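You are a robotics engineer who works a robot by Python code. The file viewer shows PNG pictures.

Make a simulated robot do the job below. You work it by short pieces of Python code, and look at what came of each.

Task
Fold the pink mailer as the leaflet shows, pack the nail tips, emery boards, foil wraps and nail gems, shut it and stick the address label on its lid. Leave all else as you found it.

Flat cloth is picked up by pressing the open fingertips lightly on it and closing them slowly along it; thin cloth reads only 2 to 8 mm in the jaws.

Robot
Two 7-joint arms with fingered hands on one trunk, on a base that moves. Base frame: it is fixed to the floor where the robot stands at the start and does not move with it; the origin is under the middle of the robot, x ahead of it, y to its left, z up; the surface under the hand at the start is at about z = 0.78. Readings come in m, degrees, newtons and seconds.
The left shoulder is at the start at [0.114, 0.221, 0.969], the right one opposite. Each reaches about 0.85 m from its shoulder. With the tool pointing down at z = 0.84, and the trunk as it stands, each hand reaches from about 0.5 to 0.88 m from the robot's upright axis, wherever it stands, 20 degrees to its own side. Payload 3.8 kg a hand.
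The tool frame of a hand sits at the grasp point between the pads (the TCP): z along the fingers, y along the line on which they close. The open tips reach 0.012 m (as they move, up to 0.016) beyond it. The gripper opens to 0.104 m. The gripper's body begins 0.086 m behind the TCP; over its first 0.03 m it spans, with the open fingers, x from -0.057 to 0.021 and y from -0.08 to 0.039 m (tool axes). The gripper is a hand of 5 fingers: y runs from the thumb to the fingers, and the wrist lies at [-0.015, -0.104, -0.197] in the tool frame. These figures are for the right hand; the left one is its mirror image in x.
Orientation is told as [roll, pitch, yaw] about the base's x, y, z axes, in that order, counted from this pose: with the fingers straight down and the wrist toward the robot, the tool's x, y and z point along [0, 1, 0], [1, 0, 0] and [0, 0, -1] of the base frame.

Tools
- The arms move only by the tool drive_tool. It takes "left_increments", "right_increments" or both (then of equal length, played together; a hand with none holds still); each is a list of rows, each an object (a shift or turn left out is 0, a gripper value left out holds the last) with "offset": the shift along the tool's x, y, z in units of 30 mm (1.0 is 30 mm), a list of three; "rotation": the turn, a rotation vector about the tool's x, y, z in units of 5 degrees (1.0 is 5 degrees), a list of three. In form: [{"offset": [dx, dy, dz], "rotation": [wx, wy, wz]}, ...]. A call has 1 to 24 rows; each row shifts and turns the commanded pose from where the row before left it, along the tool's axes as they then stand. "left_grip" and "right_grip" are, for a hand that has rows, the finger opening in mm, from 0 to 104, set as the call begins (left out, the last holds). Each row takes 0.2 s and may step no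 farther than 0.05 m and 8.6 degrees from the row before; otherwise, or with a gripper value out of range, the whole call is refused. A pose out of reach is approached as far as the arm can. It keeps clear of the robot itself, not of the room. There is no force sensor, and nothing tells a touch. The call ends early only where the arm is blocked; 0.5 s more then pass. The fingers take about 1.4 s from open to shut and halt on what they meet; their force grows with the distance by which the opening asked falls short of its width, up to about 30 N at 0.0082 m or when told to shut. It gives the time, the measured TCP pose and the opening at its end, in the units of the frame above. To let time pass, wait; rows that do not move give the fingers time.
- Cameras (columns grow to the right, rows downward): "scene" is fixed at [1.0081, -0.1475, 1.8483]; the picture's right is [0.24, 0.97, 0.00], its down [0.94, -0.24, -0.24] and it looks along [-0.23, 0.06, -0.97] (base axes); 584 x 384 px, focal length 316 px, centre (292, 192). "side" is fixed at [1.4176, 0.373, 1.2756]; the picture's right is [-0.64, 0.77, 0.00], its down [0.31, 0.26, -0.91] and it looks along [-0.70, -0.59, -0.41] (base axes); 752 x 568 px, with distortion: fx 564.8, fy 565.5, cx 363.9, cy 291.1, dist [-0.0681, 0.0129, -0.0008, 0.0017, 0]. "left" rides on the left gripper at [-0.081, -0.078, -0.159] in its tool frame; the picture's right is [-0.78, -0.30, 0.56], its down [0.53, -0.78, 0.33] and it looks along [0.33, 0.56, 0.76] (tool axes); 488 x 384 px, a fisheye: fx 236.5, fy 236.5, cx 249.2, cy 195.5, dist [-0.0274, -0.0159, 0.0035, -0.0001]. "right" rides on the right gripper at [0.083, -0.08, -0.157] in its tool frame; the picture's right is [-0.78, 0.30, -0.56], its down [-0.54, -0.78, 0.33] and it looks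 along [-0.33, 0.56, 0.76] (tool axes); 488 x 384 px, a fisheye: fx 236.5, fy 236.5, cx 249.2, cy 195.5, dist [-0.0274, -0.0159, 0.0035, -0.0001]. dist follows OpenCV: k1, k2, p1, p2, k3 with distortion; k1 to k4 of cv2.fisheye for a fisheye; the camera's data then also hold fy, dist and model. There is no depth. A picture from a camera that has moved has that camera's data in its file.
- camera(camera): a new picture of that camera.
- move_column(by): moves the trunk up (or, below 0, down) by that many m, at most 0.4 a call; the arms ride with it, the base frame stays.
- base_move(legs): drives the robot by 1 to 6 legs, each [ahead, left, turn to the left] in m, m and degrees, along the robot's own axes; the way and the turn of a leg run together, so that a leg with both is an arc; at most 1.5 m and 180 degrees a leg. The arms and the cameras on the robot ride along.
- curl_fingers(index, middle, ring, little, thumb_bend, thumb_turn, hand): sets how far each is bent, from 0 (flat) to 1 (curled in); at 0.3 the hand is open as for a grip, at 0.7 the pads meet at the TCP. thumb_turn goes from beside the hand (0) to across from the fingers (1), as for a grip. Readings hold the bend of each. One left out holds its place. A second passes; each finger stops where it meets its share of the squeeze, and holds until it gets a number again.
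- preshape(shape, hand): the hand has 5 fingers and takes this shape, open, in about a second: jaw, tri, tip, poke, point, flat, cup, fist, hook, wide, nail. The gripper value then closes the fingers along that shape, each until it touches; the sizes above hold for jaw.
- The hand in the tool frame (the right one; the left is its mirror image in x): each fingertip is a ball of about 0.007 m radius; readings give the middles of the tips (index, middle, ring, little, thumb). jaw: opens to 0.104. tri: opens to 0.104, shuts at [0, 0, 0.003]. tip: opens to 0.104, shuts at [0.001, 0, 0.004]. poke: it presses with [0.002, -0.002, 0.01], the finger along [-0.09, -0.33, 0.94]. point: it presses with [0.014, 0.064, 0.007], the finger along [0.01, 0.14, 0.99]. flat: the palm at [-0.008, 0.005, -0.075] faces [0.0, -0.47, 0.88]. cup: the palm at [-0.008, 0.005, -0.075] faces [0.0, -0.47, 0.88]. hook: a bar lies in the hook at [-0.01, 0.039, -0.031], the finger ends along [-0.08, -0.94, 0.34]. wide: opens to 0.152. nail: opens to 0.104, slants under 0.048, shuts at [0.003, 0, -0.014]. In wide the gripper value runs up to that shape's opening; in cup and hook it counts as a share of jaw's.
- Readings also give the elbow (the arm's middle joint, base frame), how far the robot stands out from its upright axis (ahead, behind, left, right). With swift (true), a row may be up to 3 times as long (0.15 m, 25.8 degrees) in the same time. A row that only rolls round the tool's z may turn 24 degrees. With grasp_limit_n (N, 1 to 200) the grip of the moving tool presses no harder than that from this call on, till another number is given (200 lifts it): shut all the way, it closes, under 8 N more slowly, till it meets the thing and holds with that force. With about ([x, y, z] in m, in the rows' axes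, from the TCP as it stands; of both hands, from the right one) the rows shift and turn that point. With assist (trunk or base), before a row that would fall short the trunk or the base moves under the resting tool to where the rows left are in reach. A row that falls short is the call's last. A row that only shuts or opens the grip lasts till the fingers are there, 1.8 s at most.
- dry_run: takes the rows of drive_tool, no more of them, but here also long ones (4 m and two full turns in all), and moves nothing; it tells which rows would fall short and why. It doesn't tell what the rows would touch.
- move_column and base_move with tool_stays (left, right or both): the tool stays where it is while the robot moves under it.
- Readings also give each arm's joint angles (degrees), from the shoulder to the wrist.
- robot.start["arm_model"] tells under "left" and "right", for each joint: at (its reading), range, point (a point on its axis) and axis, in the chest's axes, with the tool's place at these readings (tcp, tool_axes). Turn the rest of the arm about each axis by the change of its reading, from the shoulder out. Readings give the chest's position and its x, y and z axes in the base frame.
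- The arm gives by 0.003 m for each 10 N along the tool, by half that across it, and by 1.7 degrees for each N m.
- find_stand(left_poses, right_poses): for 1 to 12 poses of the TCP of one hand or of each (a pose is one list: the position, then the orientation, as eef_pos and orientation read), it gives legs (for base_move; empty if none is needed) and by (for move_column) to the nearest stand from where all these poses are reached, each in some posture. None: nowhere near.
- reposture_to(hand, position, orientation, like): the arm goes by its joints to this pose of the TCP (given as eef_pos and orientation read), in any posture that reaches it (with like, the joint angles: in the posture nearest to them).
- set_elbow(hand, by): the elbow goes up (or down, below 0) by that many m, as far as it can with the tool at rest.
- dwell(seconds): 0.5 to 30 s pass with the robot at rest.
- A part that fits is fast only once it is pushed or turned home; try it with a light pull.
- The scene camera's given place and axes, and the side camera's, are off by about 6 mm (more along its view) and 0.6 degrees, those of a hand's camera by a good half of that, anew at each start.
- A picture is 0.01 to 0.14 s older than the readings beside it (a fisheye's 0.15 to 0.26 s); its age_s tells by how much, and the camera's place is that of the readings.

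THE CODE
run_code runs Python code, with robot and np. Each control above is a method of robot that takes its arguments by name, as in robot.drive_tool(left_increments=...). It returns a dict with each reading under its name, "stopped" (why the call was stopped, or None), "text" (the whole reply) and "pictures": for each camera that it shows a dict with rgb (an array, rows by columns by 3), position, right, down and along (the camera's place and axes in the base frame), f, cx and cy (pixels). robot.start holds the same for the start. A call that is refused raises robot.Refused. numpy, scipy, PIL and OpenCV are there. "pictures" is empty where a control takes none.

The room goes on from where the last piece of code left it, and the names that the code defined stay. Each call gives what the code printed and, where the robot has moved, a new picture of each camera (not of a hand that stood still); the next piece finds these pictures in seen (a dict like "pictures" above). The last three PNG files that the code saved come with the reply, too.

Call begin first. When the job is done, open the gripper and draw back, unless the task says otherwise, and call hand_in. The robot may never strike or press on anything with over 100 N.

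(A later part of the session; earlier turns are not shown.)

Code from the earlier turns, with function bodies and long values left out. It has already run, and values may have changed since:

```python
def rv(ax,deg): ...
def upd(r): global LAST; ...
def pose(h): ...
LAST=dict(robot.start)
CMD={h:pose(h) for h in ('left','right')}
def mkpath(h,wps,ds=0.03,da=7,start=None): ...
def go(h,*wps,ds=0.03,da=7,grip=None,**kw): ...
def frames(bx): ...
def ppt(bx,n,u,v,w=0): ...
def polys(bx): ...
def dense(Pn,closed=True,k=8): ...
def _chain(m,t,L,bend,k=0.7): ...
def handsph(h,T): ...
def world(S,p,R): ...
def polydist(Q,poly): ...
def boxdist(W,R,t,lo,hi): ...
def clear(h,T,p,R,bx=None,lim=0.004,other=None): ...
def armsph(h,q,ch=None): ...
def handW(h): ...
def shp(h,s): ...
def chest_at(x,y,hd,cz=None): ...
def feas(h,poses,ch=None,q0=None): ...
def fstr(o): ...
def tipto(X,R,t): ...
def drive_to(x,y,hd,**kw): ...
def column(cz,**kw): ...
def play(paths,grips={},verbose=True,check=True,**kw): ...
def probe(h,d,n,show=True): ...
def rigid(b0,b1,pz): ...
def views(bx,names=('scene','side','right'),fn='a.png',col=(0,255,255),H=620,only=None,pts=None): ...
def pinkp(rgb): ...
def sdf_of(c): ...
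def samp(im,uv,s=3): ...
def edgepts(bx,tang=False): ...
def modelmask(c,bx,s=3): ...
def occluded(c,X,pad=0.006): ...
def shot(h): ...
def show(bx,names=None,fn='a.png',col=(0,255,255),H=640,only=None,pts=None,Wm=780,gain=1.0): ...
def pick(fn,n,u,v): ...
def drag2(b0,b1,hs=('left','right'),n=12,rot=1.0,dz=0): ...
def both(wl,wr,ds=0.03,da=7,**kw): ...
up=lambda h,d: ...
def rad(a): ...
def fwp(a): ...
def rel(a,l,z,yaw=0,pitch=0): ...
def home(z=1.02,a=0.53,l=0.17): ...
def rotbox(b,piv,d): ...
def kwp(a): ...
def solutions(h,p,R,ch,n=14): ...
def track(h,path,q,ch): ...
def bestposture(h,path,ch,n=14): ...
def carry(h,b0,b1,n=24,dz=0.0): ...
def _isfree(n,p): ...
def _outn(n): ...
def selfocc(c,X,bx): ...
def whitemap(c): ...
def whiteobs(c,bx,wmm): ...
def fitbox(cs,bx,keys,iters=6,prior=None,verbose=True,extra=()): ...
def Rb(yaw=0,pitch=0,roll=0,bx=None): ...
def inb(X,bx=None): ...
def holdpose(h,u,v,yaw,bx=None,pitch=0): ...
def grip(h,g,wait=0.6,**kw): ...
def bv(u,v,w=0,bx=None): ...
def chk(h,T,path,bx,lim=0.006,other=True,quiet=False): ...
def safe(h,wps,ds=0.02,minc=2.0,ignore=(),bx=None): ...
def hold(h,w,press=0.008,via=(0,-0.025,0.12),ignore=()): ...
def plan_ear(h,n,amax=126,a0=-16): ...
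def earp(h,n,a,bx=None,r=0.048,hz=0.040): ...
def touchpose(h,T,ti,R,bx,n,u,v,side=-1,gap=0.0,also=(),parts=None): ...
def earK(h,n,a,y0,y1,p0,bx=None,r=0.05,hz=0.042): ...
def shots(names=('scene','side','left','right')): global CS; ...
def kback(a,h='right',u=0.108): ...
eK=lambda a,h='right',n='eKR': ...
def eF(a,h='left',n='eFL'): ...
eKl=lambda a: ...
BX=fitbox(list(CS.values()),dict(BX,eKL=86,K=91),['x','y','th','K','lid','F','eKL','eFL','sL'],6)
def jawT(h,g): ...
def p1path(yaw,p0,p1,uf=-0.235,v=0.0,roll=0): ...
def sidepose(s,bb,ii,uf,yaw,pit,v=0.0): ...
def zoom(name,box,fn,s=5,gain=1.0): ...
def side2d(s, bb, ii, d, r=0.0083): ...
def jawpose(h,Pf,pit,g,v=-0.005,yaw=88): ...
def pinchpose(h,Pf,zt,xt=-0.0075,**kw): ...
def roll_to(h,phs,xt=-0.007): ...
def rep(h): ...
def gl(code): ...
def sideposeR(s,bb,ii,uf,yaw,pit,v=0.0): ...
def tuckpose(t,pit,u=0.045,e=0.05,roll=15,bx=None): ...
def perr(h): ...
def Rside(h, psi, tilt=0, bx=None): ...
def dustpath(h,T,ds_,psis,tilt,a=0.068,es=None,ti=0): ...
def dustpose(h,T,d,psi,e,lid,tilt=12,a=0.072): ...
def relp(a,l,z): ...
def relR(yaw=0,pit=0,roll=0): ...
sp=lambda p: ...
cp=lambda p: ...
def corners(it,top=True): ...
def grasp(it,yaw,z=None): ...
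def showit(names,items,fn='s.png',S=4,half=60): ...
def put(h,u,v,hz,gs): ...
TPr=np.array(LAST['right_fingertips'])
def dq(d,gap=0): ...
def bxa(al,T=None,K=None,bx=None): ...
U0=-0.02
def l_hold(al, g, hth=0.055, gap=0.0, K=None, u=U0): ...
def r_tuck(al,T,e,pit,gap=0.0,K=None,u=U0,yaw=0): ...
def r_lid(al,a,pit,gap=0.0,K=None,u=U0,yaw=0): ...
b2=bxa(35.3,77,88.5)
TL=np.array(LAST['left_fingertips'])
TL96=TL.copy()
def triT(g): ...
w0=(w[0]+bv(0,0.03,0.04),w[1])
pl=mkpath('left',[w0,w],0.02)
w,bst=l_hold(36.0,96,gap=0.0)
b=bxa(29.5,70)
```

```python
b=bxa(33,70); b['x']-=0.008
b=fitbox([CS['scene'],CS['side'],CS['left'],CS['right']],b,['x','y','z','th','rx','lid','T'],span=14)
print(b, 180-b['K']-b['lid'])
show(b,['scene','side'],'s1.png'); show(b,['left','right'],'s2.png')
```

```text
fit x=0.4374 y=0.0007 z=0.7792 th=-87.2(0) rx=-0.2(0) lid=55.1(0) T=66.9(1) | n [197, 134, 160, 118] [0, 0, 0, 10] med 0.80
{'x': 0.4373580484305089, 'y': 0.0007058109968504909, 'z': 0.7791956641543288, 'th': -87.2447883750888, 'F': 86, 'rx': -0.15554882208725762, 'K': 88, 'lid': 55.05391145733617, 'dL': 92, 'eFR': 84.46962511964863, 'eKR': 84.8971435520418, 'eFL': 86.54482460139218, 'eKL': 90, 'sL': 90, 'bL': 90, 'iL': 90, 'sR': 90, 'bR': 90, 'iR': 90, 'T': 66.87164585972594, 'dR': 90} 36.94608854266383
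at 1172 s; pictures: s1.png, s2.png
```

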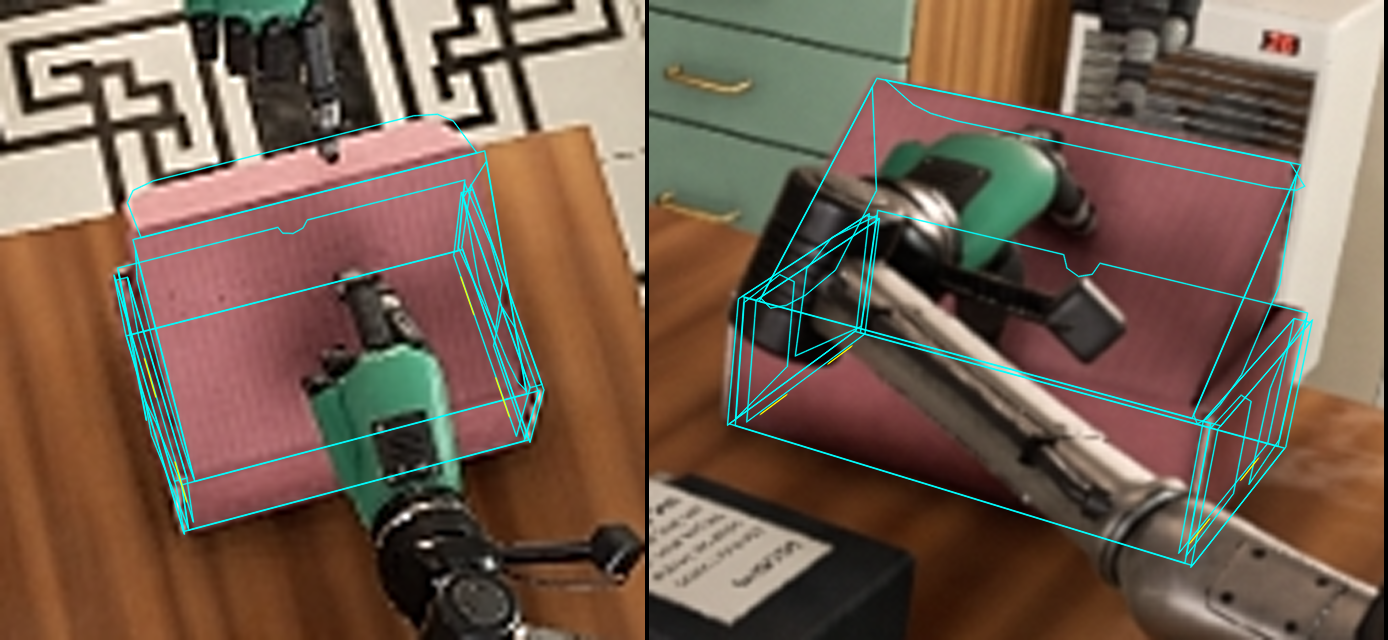

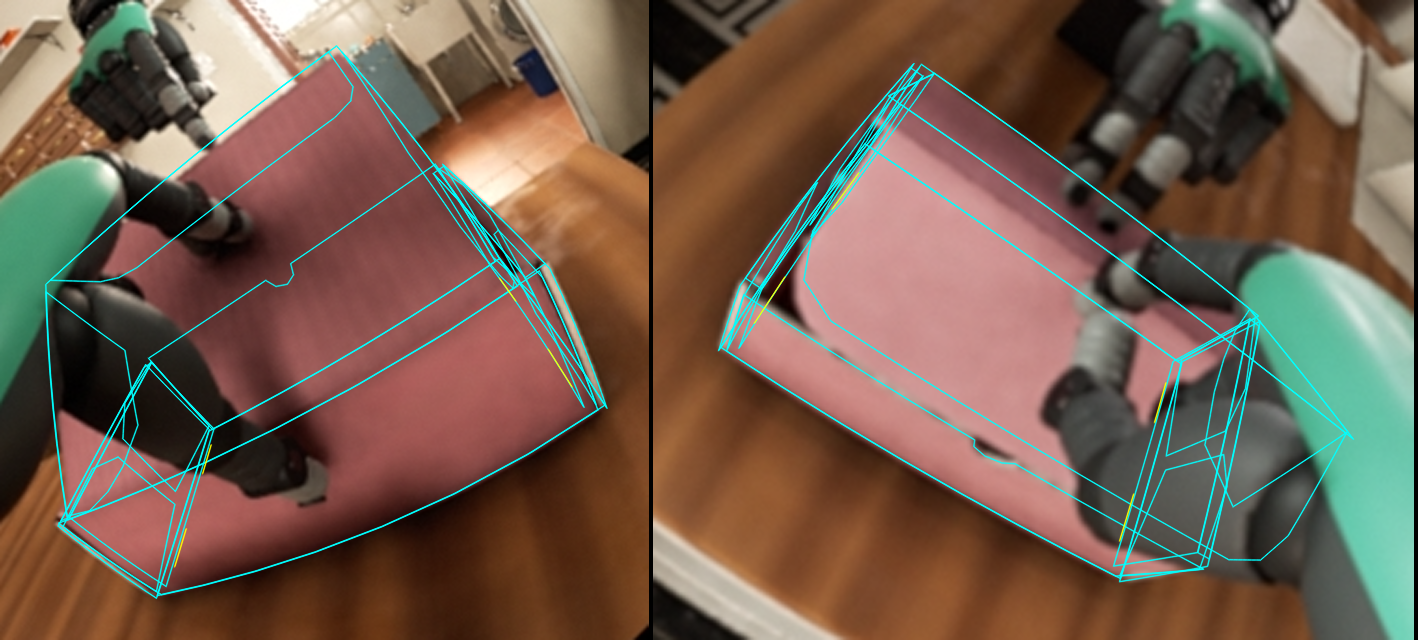

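```python
BX.update(x=0.4378,y=0.0007,th=-87.3,T=69)
def tipsW(h):
    p,R=pose(h); return np.array(LAST[h+'_fingertips'])@R.T+p
def lidang(X,bx=None,r=0.008):
    bx=bx or BX; Q=inb(X,bx); H=inb(ppt(bx,'K',0,0.15),bx); d=Q-H; L=np.hypot(d[1],d[2])
    return np.degrees(np.arctan2(d[2],-d[1])-np.arcsin(r/L)), np.sqrt(L*L-r*r)
W=tipsW('left')
for i in (0,1): print(np.round(inb(W[i]),4),np.round(lidang(W[i]),4))
print('thumb',np.round(inb(W[4]),4), 'wall',np.round(inb(ppt(BX,'K',0,0.131,-0.008)),4))
BX['lid']=180-BX['K']-33.8
show(BX,['left','right'],'s2.png')
```

```text
[-0.0294  0.0123  0.1273] [33.4387  0.0847]
[-0.0114  0.0117  0.1302] [34.7781  0.087 ]
thumb [-0.0203  0.0956  0.0564] wall [0.     0.0859 0.0547]
at 1172 s; pictures: s2.png
```

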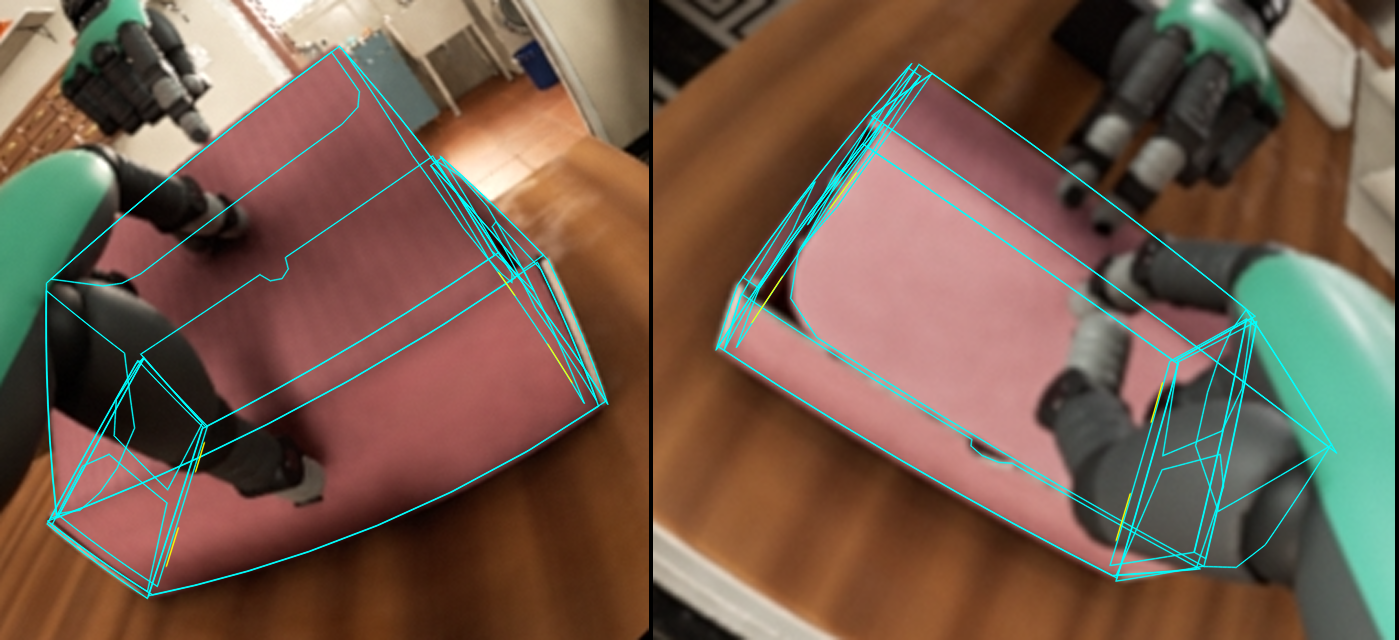

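```python
def l_hold2(al,a,T,gap=0.0,u=U0-0.009,K=None):
    b=bxa(al,None,K); f=ppt(b,'lid',u,0.15+a,-0.008); Rk,tk=frames(b)['K']; best=None
    for pit in np.arange(-75,-5,0.1):
        R=Rb(180,pit); X=f+R@(T[4]-T[0]); Q=(X-tk)@Rk; e=abs(Q[2]+0.008+gap)
        if best is None or e<best[0]: best=(e,pit,Q[1]-0.076)
    R=Rb(180,best[1]); return (f-R@T[0],R),best
TL88=TL96.copy(); TL88[:2,1]-=0.0042; TL88[4,1]+=0.0042
for al in (33.4,29,20,10,0): print(al,np.round(l_hold2(al,0.0847,TL88)[1],3))
print(perr('left'))
off=np.array([0,0,-0.0022])   # the left arm stands 2-3 mm above its aim here
w=l_hold2(33.2,0.0847,TL88,0.001)[0]
go('left',(w[0]+off,w[1]),ds=0.003,da=2,grip=88)
upd(robot.dwell(seconds=0.5))
TL88=np.array(LAST['left_fingertips']); print(TL88)
wps=[l_hold2(a,0.0847,TL88,0.001)[0] for a in (32,30.5,29.3)]
go('left',*[(p+off,R) for p,R in wps])
shots(); W=tipsW('left')
b=fitbox([CS['scene'],CS['side'],CS['left']],bxa(29.3,69),['x','y','th'],span=10)
for i in (0,1): print(np.round(inb(W[i],b),4),np.round(lidang(W[i],b),4))
print('thumb',np.round(inb(W[4],b),4))
show(b,['left','right'],'s2.png')
```

```text
33.4 [  0.    -45.2     0.058]
29 [  0.    -41.9     0.057]
20 [  0.    -35.8     0.054]
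10 [  0.    -30.3     0.048]
0 [  0.    -27.5     0.038]
[0.0669 1.3055 3.0081]
  left pos [0.4874 0.022  0.8763] ori [   0.2  -44.1 -177.3] err mm [-0.3 -1.2  1. ] deg 0.2 open 0.0887 q [ 62  35 -46  76 131 -63 -78]
[[-0.0094  0.0514  0.0038]
 [ 0.0071  0.0512  0.004 ]
 [ 0.0252 -0.0061 -0.0547]
 [ 0.0359 -0.0079 -0.0618]
 [ 0.0002 -0.0521  0.0035]]
  left pos [0.4851 0.0231 0.8731] ori [   0.2  -41.1 -177.3] err mm [-1.6  0.5  2.8] deg 0.2 open 0.0888 q [ 64  35 -48  76 129 -63 -76]
fit x=0.4394 y=0.0008 th=-87.6(0) | n [205, 124, 159] [0, 0, 0] med 0.87
[-0.0293  0.0055  0.1232] [28.7504  0.0878]
[-0.0111  0.0055  0.123 ] [28.6148  0.0877]
thumb [-0.0201  0.0837  0.0554]
at 1175 s; pictures: scene, left, side, s2.png
```

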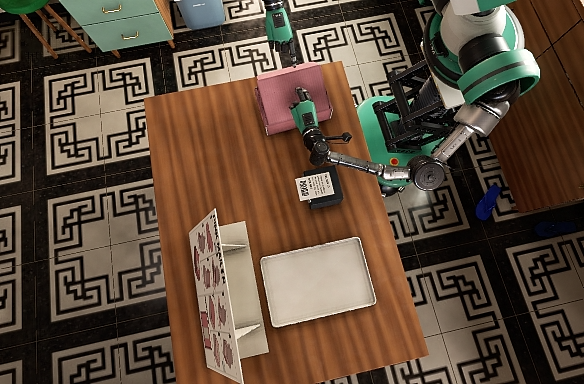

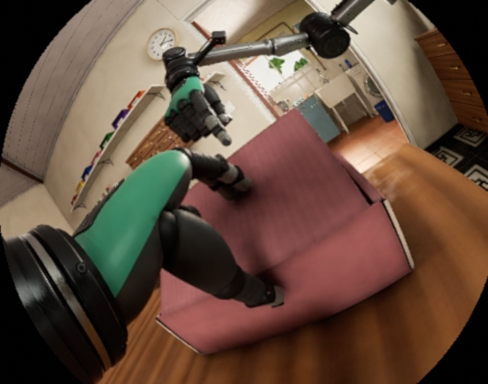

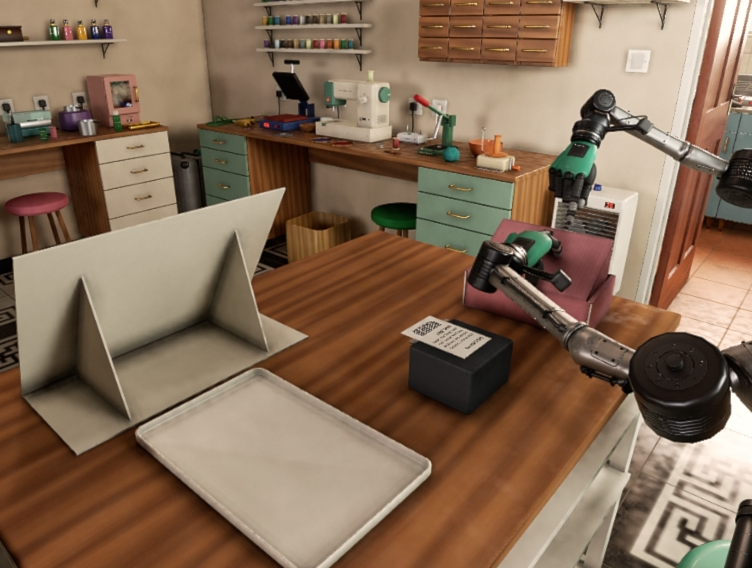

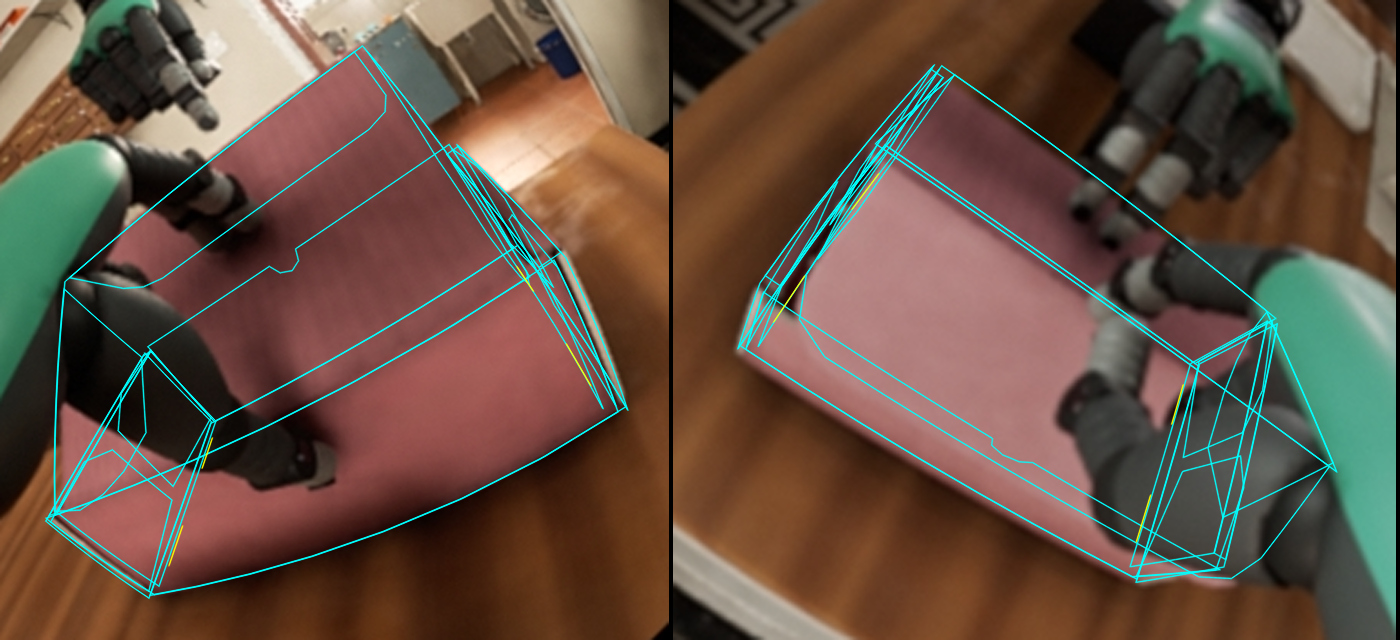

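```python
BX.update(x=0.4388,y=0.0008,th=-87.5,lid=180-88-28.2,T=69)
AL=28.2
wps=[r_tuck(AL,69,0.03,-25,0.022),r_tuck(AL,69,0.042,-42,0.012)]
pr=mkpath('right',wps,0.015,6); chk('right',TPr,pr,BX,0.02); play({'right':pr})
go('right',r_tuck(AL,69,0.042,-42,0.0),ds=0.005)
go('right',*[r_tuck(AL,T,0.042,-42-(T-69)*0.2) for T in (74,79,84,89)])
shots(); rep('left'); print(perr('left'),perr('right'))
b=fitbox([CS['scene'],CS['side'],CS['left']],bxa(AL,88),['x','y','th'],span=10)
show(b,['left','right'],'s2.png')
```

```text
right 8 clear {'lid': ('index3', 17.1, 0), 'T': ('index3', 12.0, 7)} ik 0.0000 marg 22
  right pos [ 0.2938 -0.0006  0.8718] ori [ -0.5 -42.3   2.6] err mm [-1.  -1.3  0.5] deg 0.5 open 0.0962 q [ 65  31 -31  52 122 -91 -85]
  right pos [0.302  0.0004 0.8614] ori [ -0.3 -42.1   2.7] err mm [-0.6 -0.7 -0.8] deg 0.2 open 0.0962 q [ 65  30 -31  53 121 -90 -86]
  right pos [0.3139 0.0009 0.8468] ori [  0.  -46.5   2.6] err mm [-1.2 -0.7 -0.9] deg 0.5 open 0.0 q [ 63  27 -30  49 123 -91 -89]
open 0.0865 [[-0.0293, 0.0059, 0.1233], [-0.0115, 0.006, 0.123], [-0.0202, 0.0842, 0.0557]]
[-1.6397  0.3703  3.1714] [-1.1208 -0.706  -0.7552]
fit x=0.4419 y=-0.0001 th=-87.8(0) | n [222, 121, 164] [0, 0, 0] med 0.89
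at 1179 s; pictures: scene, right, left, side, s2.png
```

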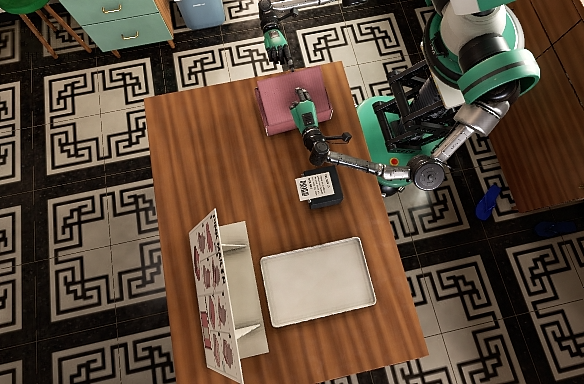

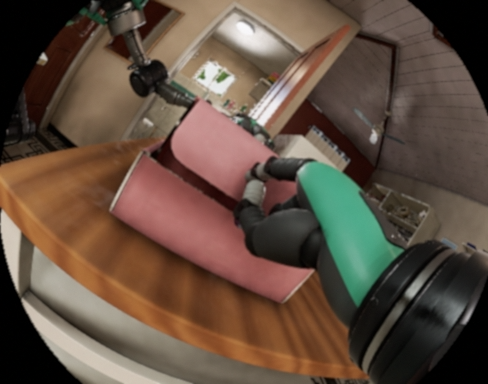

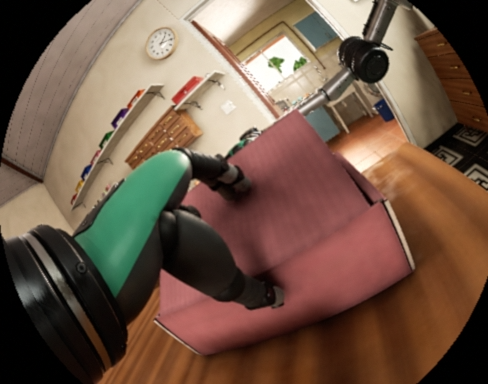

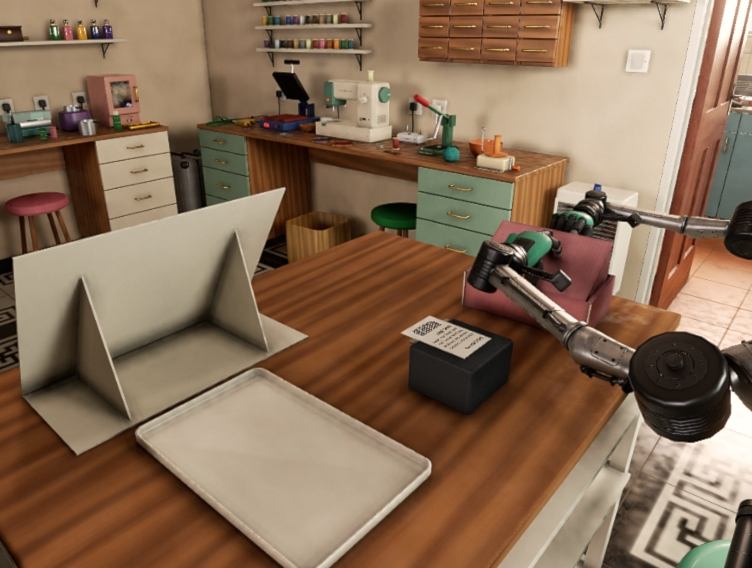

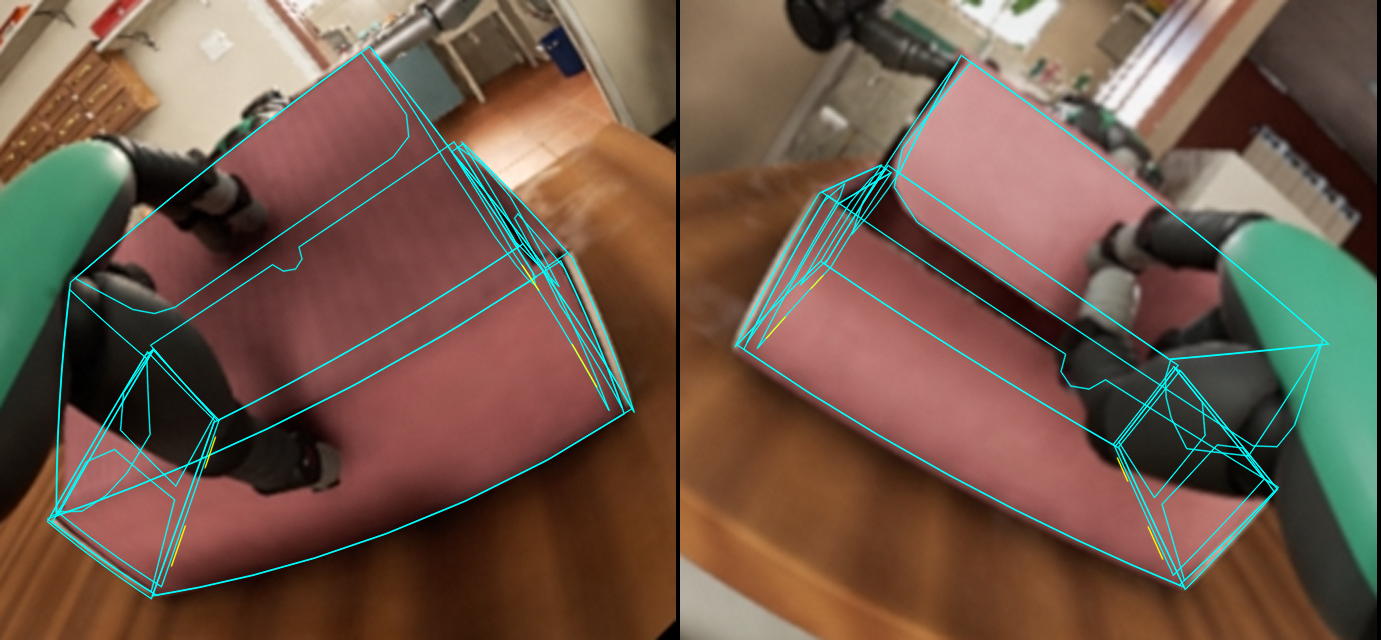

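```python
BX.update(x=0.4405,y=0.0003,th=-87.7)
go('right',*[r_tuck(AL,T,0.042,-42-(T-69)*0.2) for T in (92,96,100,103,106)])
shots(); rep('left'); print(perr('left'),perr('right'),LAST['right_fingertips'][0])
b=fitbox([CS['scene'],CS['side'],CS['left'],CS['right']],bxa(AL,103),['x','y','th','lid','T'],span=8)
print(180-b['K']-b['lid'])
show(b,['left','right'],'s2.png'); zoom('right',(100,80,320,310),'z1.png',4,1.3)
X=tipsW('right')[0]; Rp,tp=frames(b)['T']; print('finger in tuck frame',(X-tp)@Rp)
```

```text
right pos [0.3283 0.0027 0.8386] ori [ -0.1 -50.    2.5] err mm [-2.   0.6  0.1] deg 0.6 open 0.0961 q [ 62  25 -29  46 124 -91 -92]
open 0.0876 [[-0.0297, 0.0044, 0.1228], [-0.0116, 0.0044, 0.1215], [-0.0214, 0.0838, 0.0547]]
[-1.2397  0.1703  2.6714] [-1.7076  0.1208  0.489 ] [0.0141, 0.0623, -0.001]
fit x=0.4435 y=-0.0004 th=-87.9(0) lid=62.9(0) T=94.8(55) | n [220, 127, 162, 140] [0, 0, 0, 0] med 0.91
29.087155460409477
finger in tuck frame [-0.0211  0.3443 -0.0062]
at 1181 s; pictures: scene, right, side, s2.png, z1.png
```

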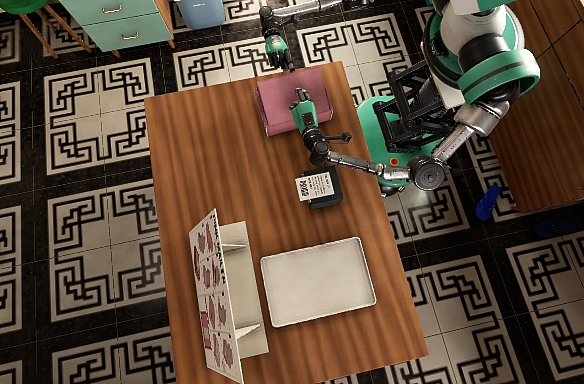

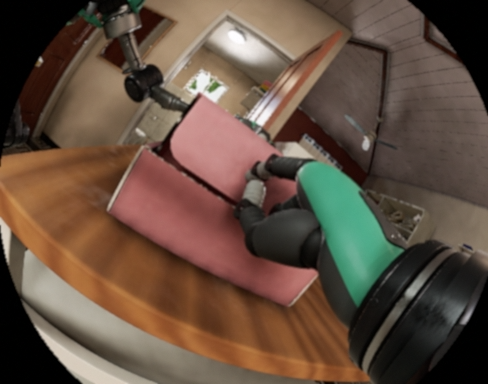

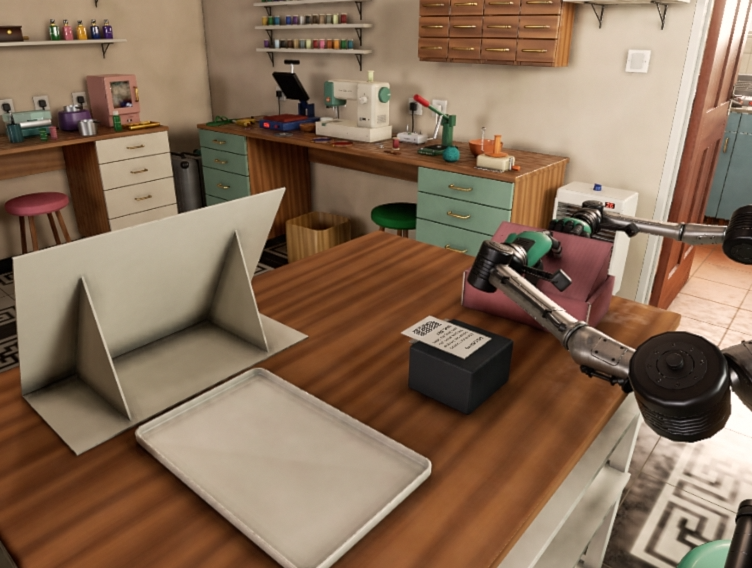

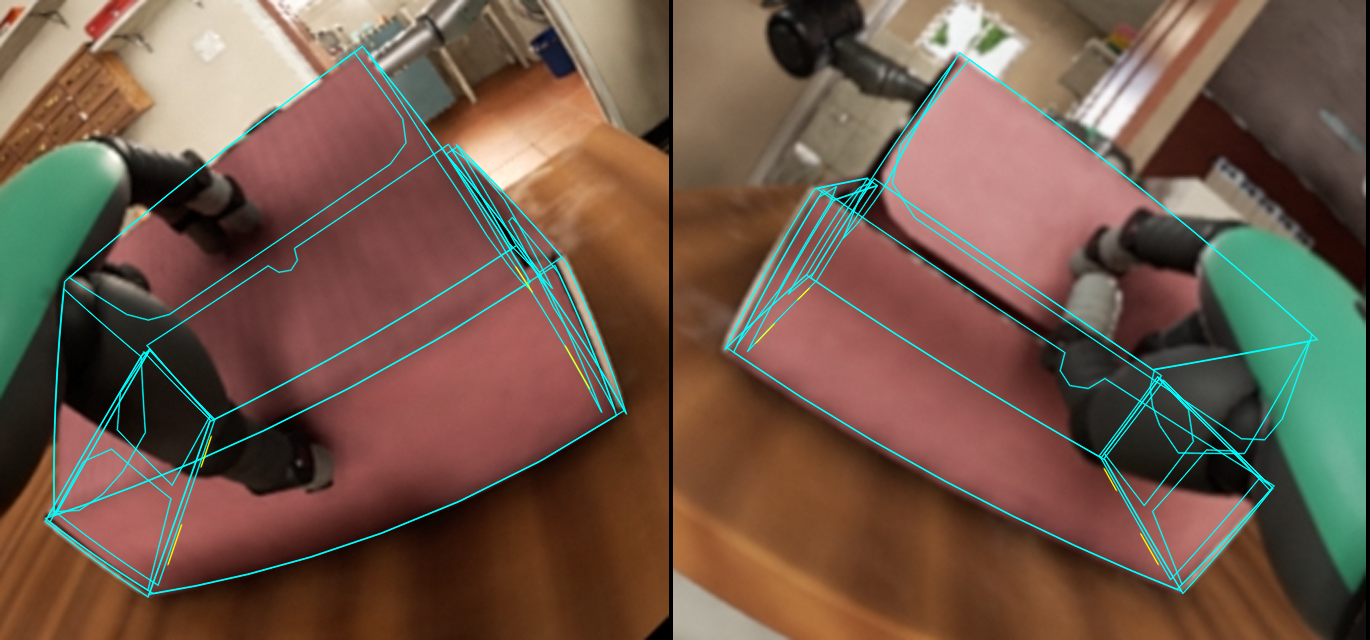

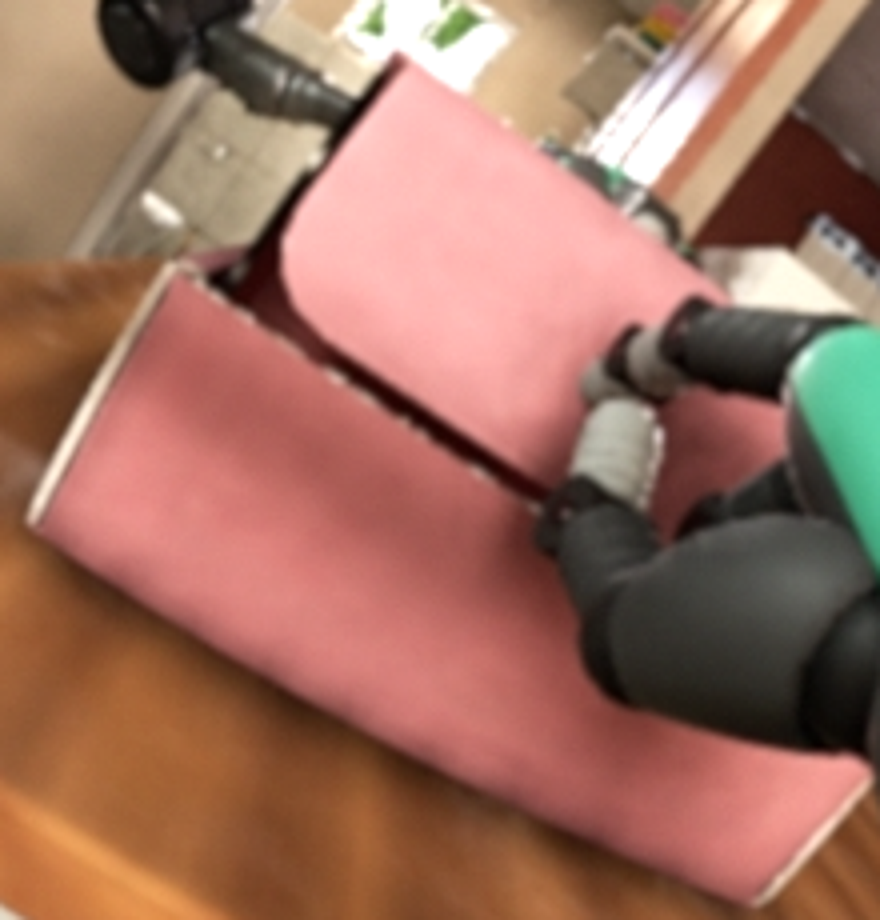

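```python
BX.update(x=0.4425,y=-0.0002,th=-87.9)
def tuckang(X,al,bx=None):
    b=bxa(al,100,bx=bx); A=inb(ppt(b,'lid',0,0.298),b); d=inb(X,b)-A; L=np.hypot(d[1],d[2])
    el=np.degrees(np.arctan2(d[2],-d[1]))-np.degrees(np.arcsin(0.008/L)); return al-el,np.sqrt(L*L-0.008**2)
W=tipsW('left'); print([np.round(lidang(W[i]),3) for i in (0,1)], tuckang(tipsW('right')[0],28))
go('right',r_tuck(28,106,0.043,-50),r_tuck(28,108,0.043,-50),ds=0.002)
upd(robot.dwell(seconds=0.5))
W=tipsW('left'); print([np.round(lidang(W[i]),3) for i in (0,1)], tuckang(tipsW('right')[0],28))
# turn both hands about the lid's hinge
def hingeturn(w,d,about=None):
    H=ppt(BX,'K',0,0.15) if about is None else about; Rr=rv(bv(1,0,0),d); return (H+Rr@(w[0]-H),Rr@w[1])
print('test',np.round(inb(hingeturn((ppt(bxa(28),'lid',0,0.298),np.eye(3)),28)[0]),4))
shots(['right','left','side','scene']); b=bxa(28,104); show(b,['left','right'],'s2.png')
```

```text
[array([27.563,  0.09 ]), array([26.86 ,  0.089])] (np.float64(97.59272531790593), np.float64(0.042618180235405964))
  right pos [0.3325 0.0014 0.8354] ori [ -0.2 -50.3   2.5] err mm [-1.4 -0.6 -0.6] deg 0.4 open 0.0961 q [ 62  24 -29  46 124 -91 -92]
[array([27.567,  0.09 ]), array([26.86 ,  0.089])] (np.float64(104.84784315330526), np.float64(0.04373053370562234))
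test [-0.     -0.0694  0.074 ]
at 1184 s; pictures: scene, right, side, s2.png
```

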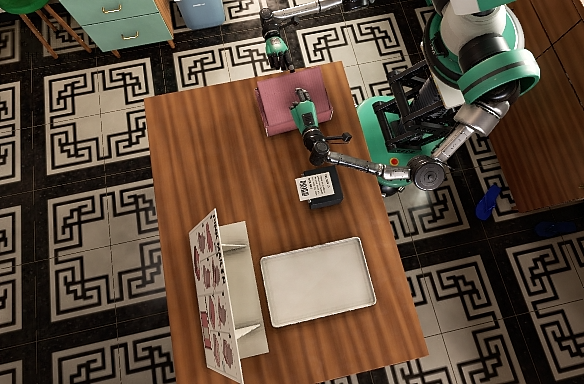

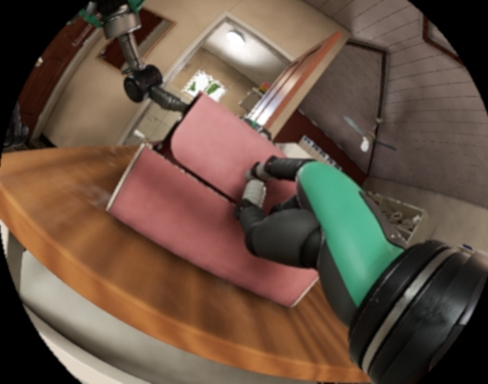

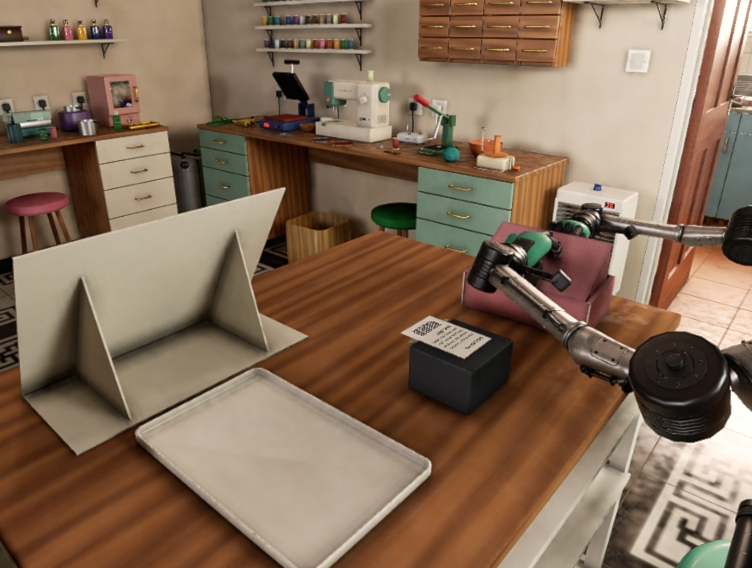

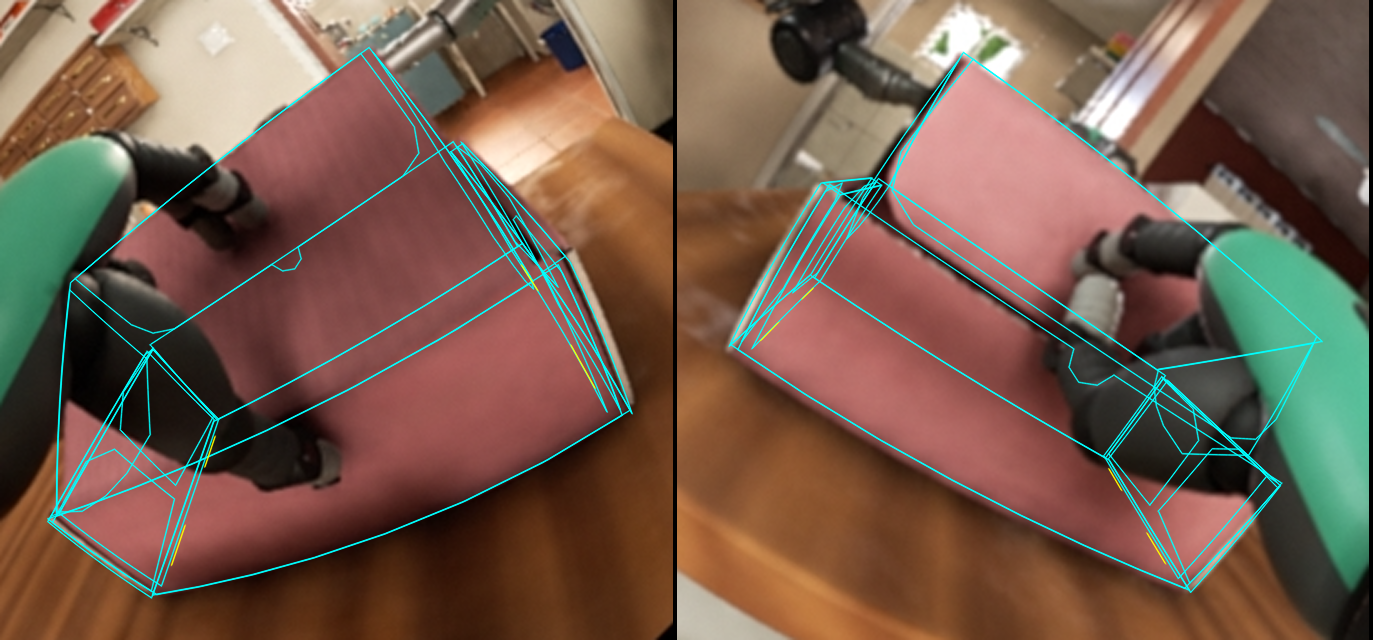

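```python
BX.update(x=0.444,y=-0.0004)
p,R=CMD['left']; thb=p+R@TL88[4]
wl=[hingeturn(CMD['left'],d,thb) for d in (1.5,3,4.5,6)]
wr=[hingeturn(CMD['right'],d) for d in (1.5,3,4.5,6)]
wr=[(p+bv(0,0.001,0),R) for p,R in wr]
chk('right',TPr,wr,[bxa(27.5-d,104) for d in (1.5,3,4.5,6)],0.012)
play({'left':wl,'right':wr})
shots(); W=tipsW('left'); al=np.mean([lidang(W[i])[0] for i in (0,1)]); print(al,tuckang(tipsW('right')[0],al))
b=bxa(al,102); show(b,['left','right'],'s2.png'); zoom('right',(100,80,320,310),'z1.png',4,1.3)
```

```text
right 4 clear {'T': ('index3', -2.5, 0), 'F': ('index3', 9.1, 3)} ik 0.0000 marg 18
  left pos [0.4832 0.0224 0.8685] ori [  -0.1  -34.8 -177. ] err mm [ 0.1 -0.1  2.2] deg 0.3 open 0.0883 q [ 67  36 -51  78 123 -62 -71]
  right pos [0.3352 0.0018 0.8167] ori [  0.3 -56.4   2.1] err mm [-2.7 -0.4  0.3] deg 0.5 open 0.0 q [ 62  20 -27  36 126 -94 -99]
20.70146403177605 (np.float64(103.14369080938037), np.float64(0.03973480421948664))
at 1185 s; pictures: scene, right, left, side, s2.png, z1.png
```

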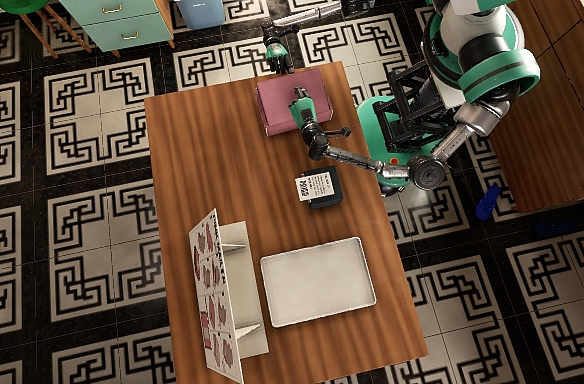

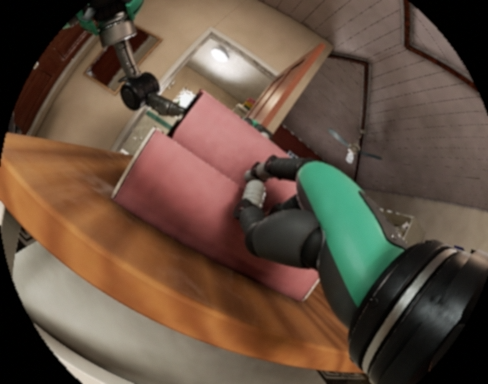

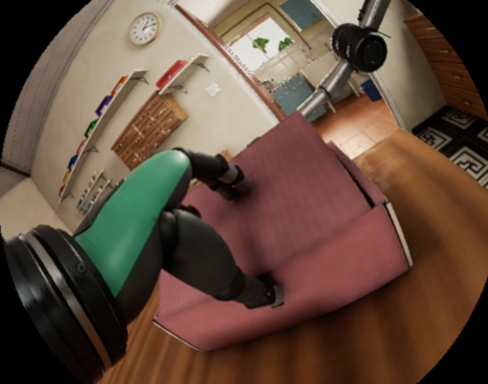

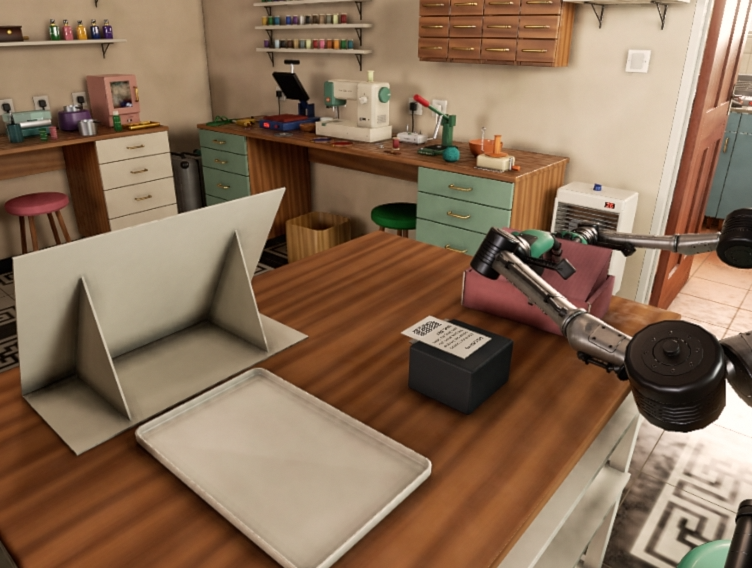

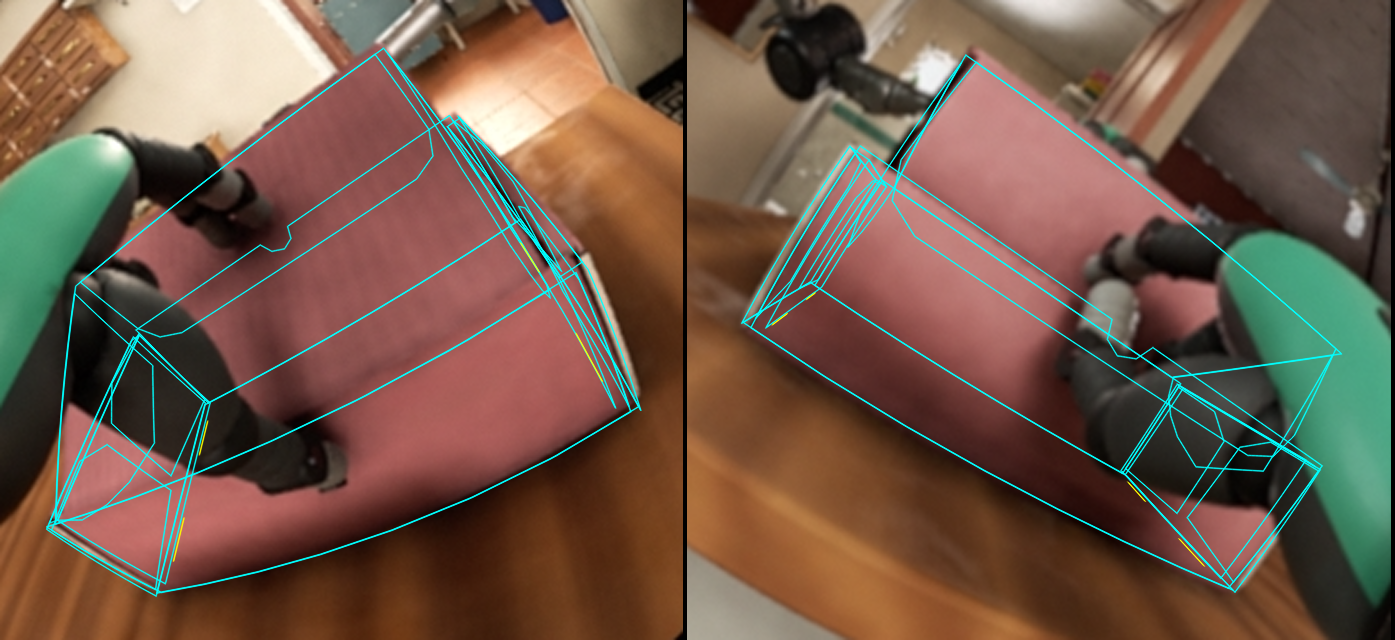

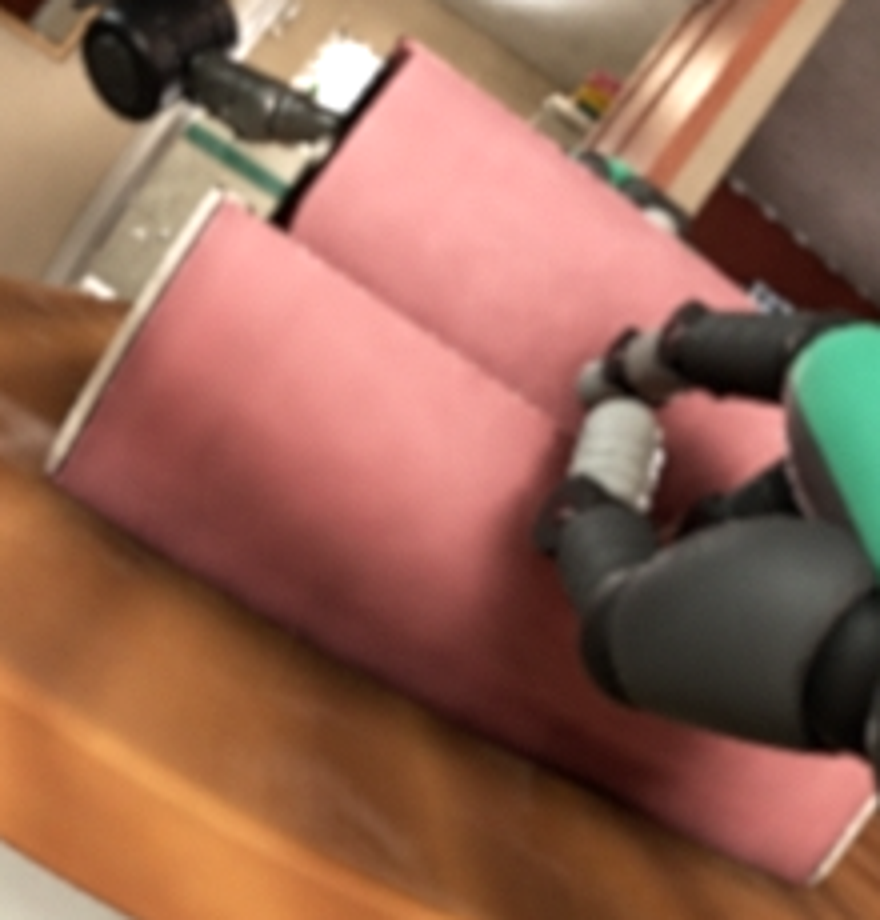

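```python
p,R=CMD['right']
go('right',(p+bv(0,-0.008,0.002),R),ds=0.002)
go('right',(p+bv(0,-0.03,0.02),R),ds=0.01)
go('left',*[hingeturn(CMD['left'],d) for d in (1.5,3,4.5,6)])
BX['lid']=180-BX['K']-15; BX['T']=98
w=r_lid(15,0.132,-10,0.02)
pr=mkpath('right',[(w[0]+bv(0,-0.045,0.0),Rb(0,-30)),w],0.02,6); chk('right',TPr,pr,BX,0.02); play({'right':pr})
shots(); W=tipsW('left'); 
b=fitbox([CS['scene'],CS['side'],CS['left'],CS['right']],bxa(15,98),['x','y','th','F'],span=8)
print([np.round(lidang(W[i],b),3) for i in (0,1)])
show(b,['left','right'],'s2.png'); zoom('right',(110,80,330,300),'z1.png',4,1.3)
```

```text
right pos [ 0.3292 -0.0001  0.8182] ori [  0.1 -56.1   2. ] err mm [-0.7 -2.  -0.2] deg 0.1 open 0.0961 q [ 63  21 -27  35 126 -95 -99]
  right pos [0.3071 0.0006 0.8375] ori [ -0.1 -56.    2.2] err mm [-0.8 -0.5  1.1] deg 0.1 open 0.0 q [ 63  23 -26  37 126 -97 -96]
  left pos [0.4814 0.0224 0.8651] ori [   0.3  -29.2 -177.5] err mm [-0.7 -0.1  2.9] deg 0.2 open 0.089 q [ 70  35 -54  78 119 -62 -67]
right 9 clear {'other': ('index3', 19.4, 8)} ik 0.0000 marg 20
  right pos [0.3397 0.0014 0.906 ] ori [  0.  -10.    1.9] err mm [-0.6 -0.6 -0.2] deg 0.2 open 0.0 q [ 79  31 -45  69 100 -88 -61]
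fit x=0.4331 y=-0.0006 th=-85.9(0) F=86.9(0) | n [204, 100, 151, 136] [0, 0, 0, 16] med 0.77
[array([17.328,  0.081]), array([17.045,  0.081])]
at 1192 s; pictures: scene, right, left, side, s2.png, z1.png
```

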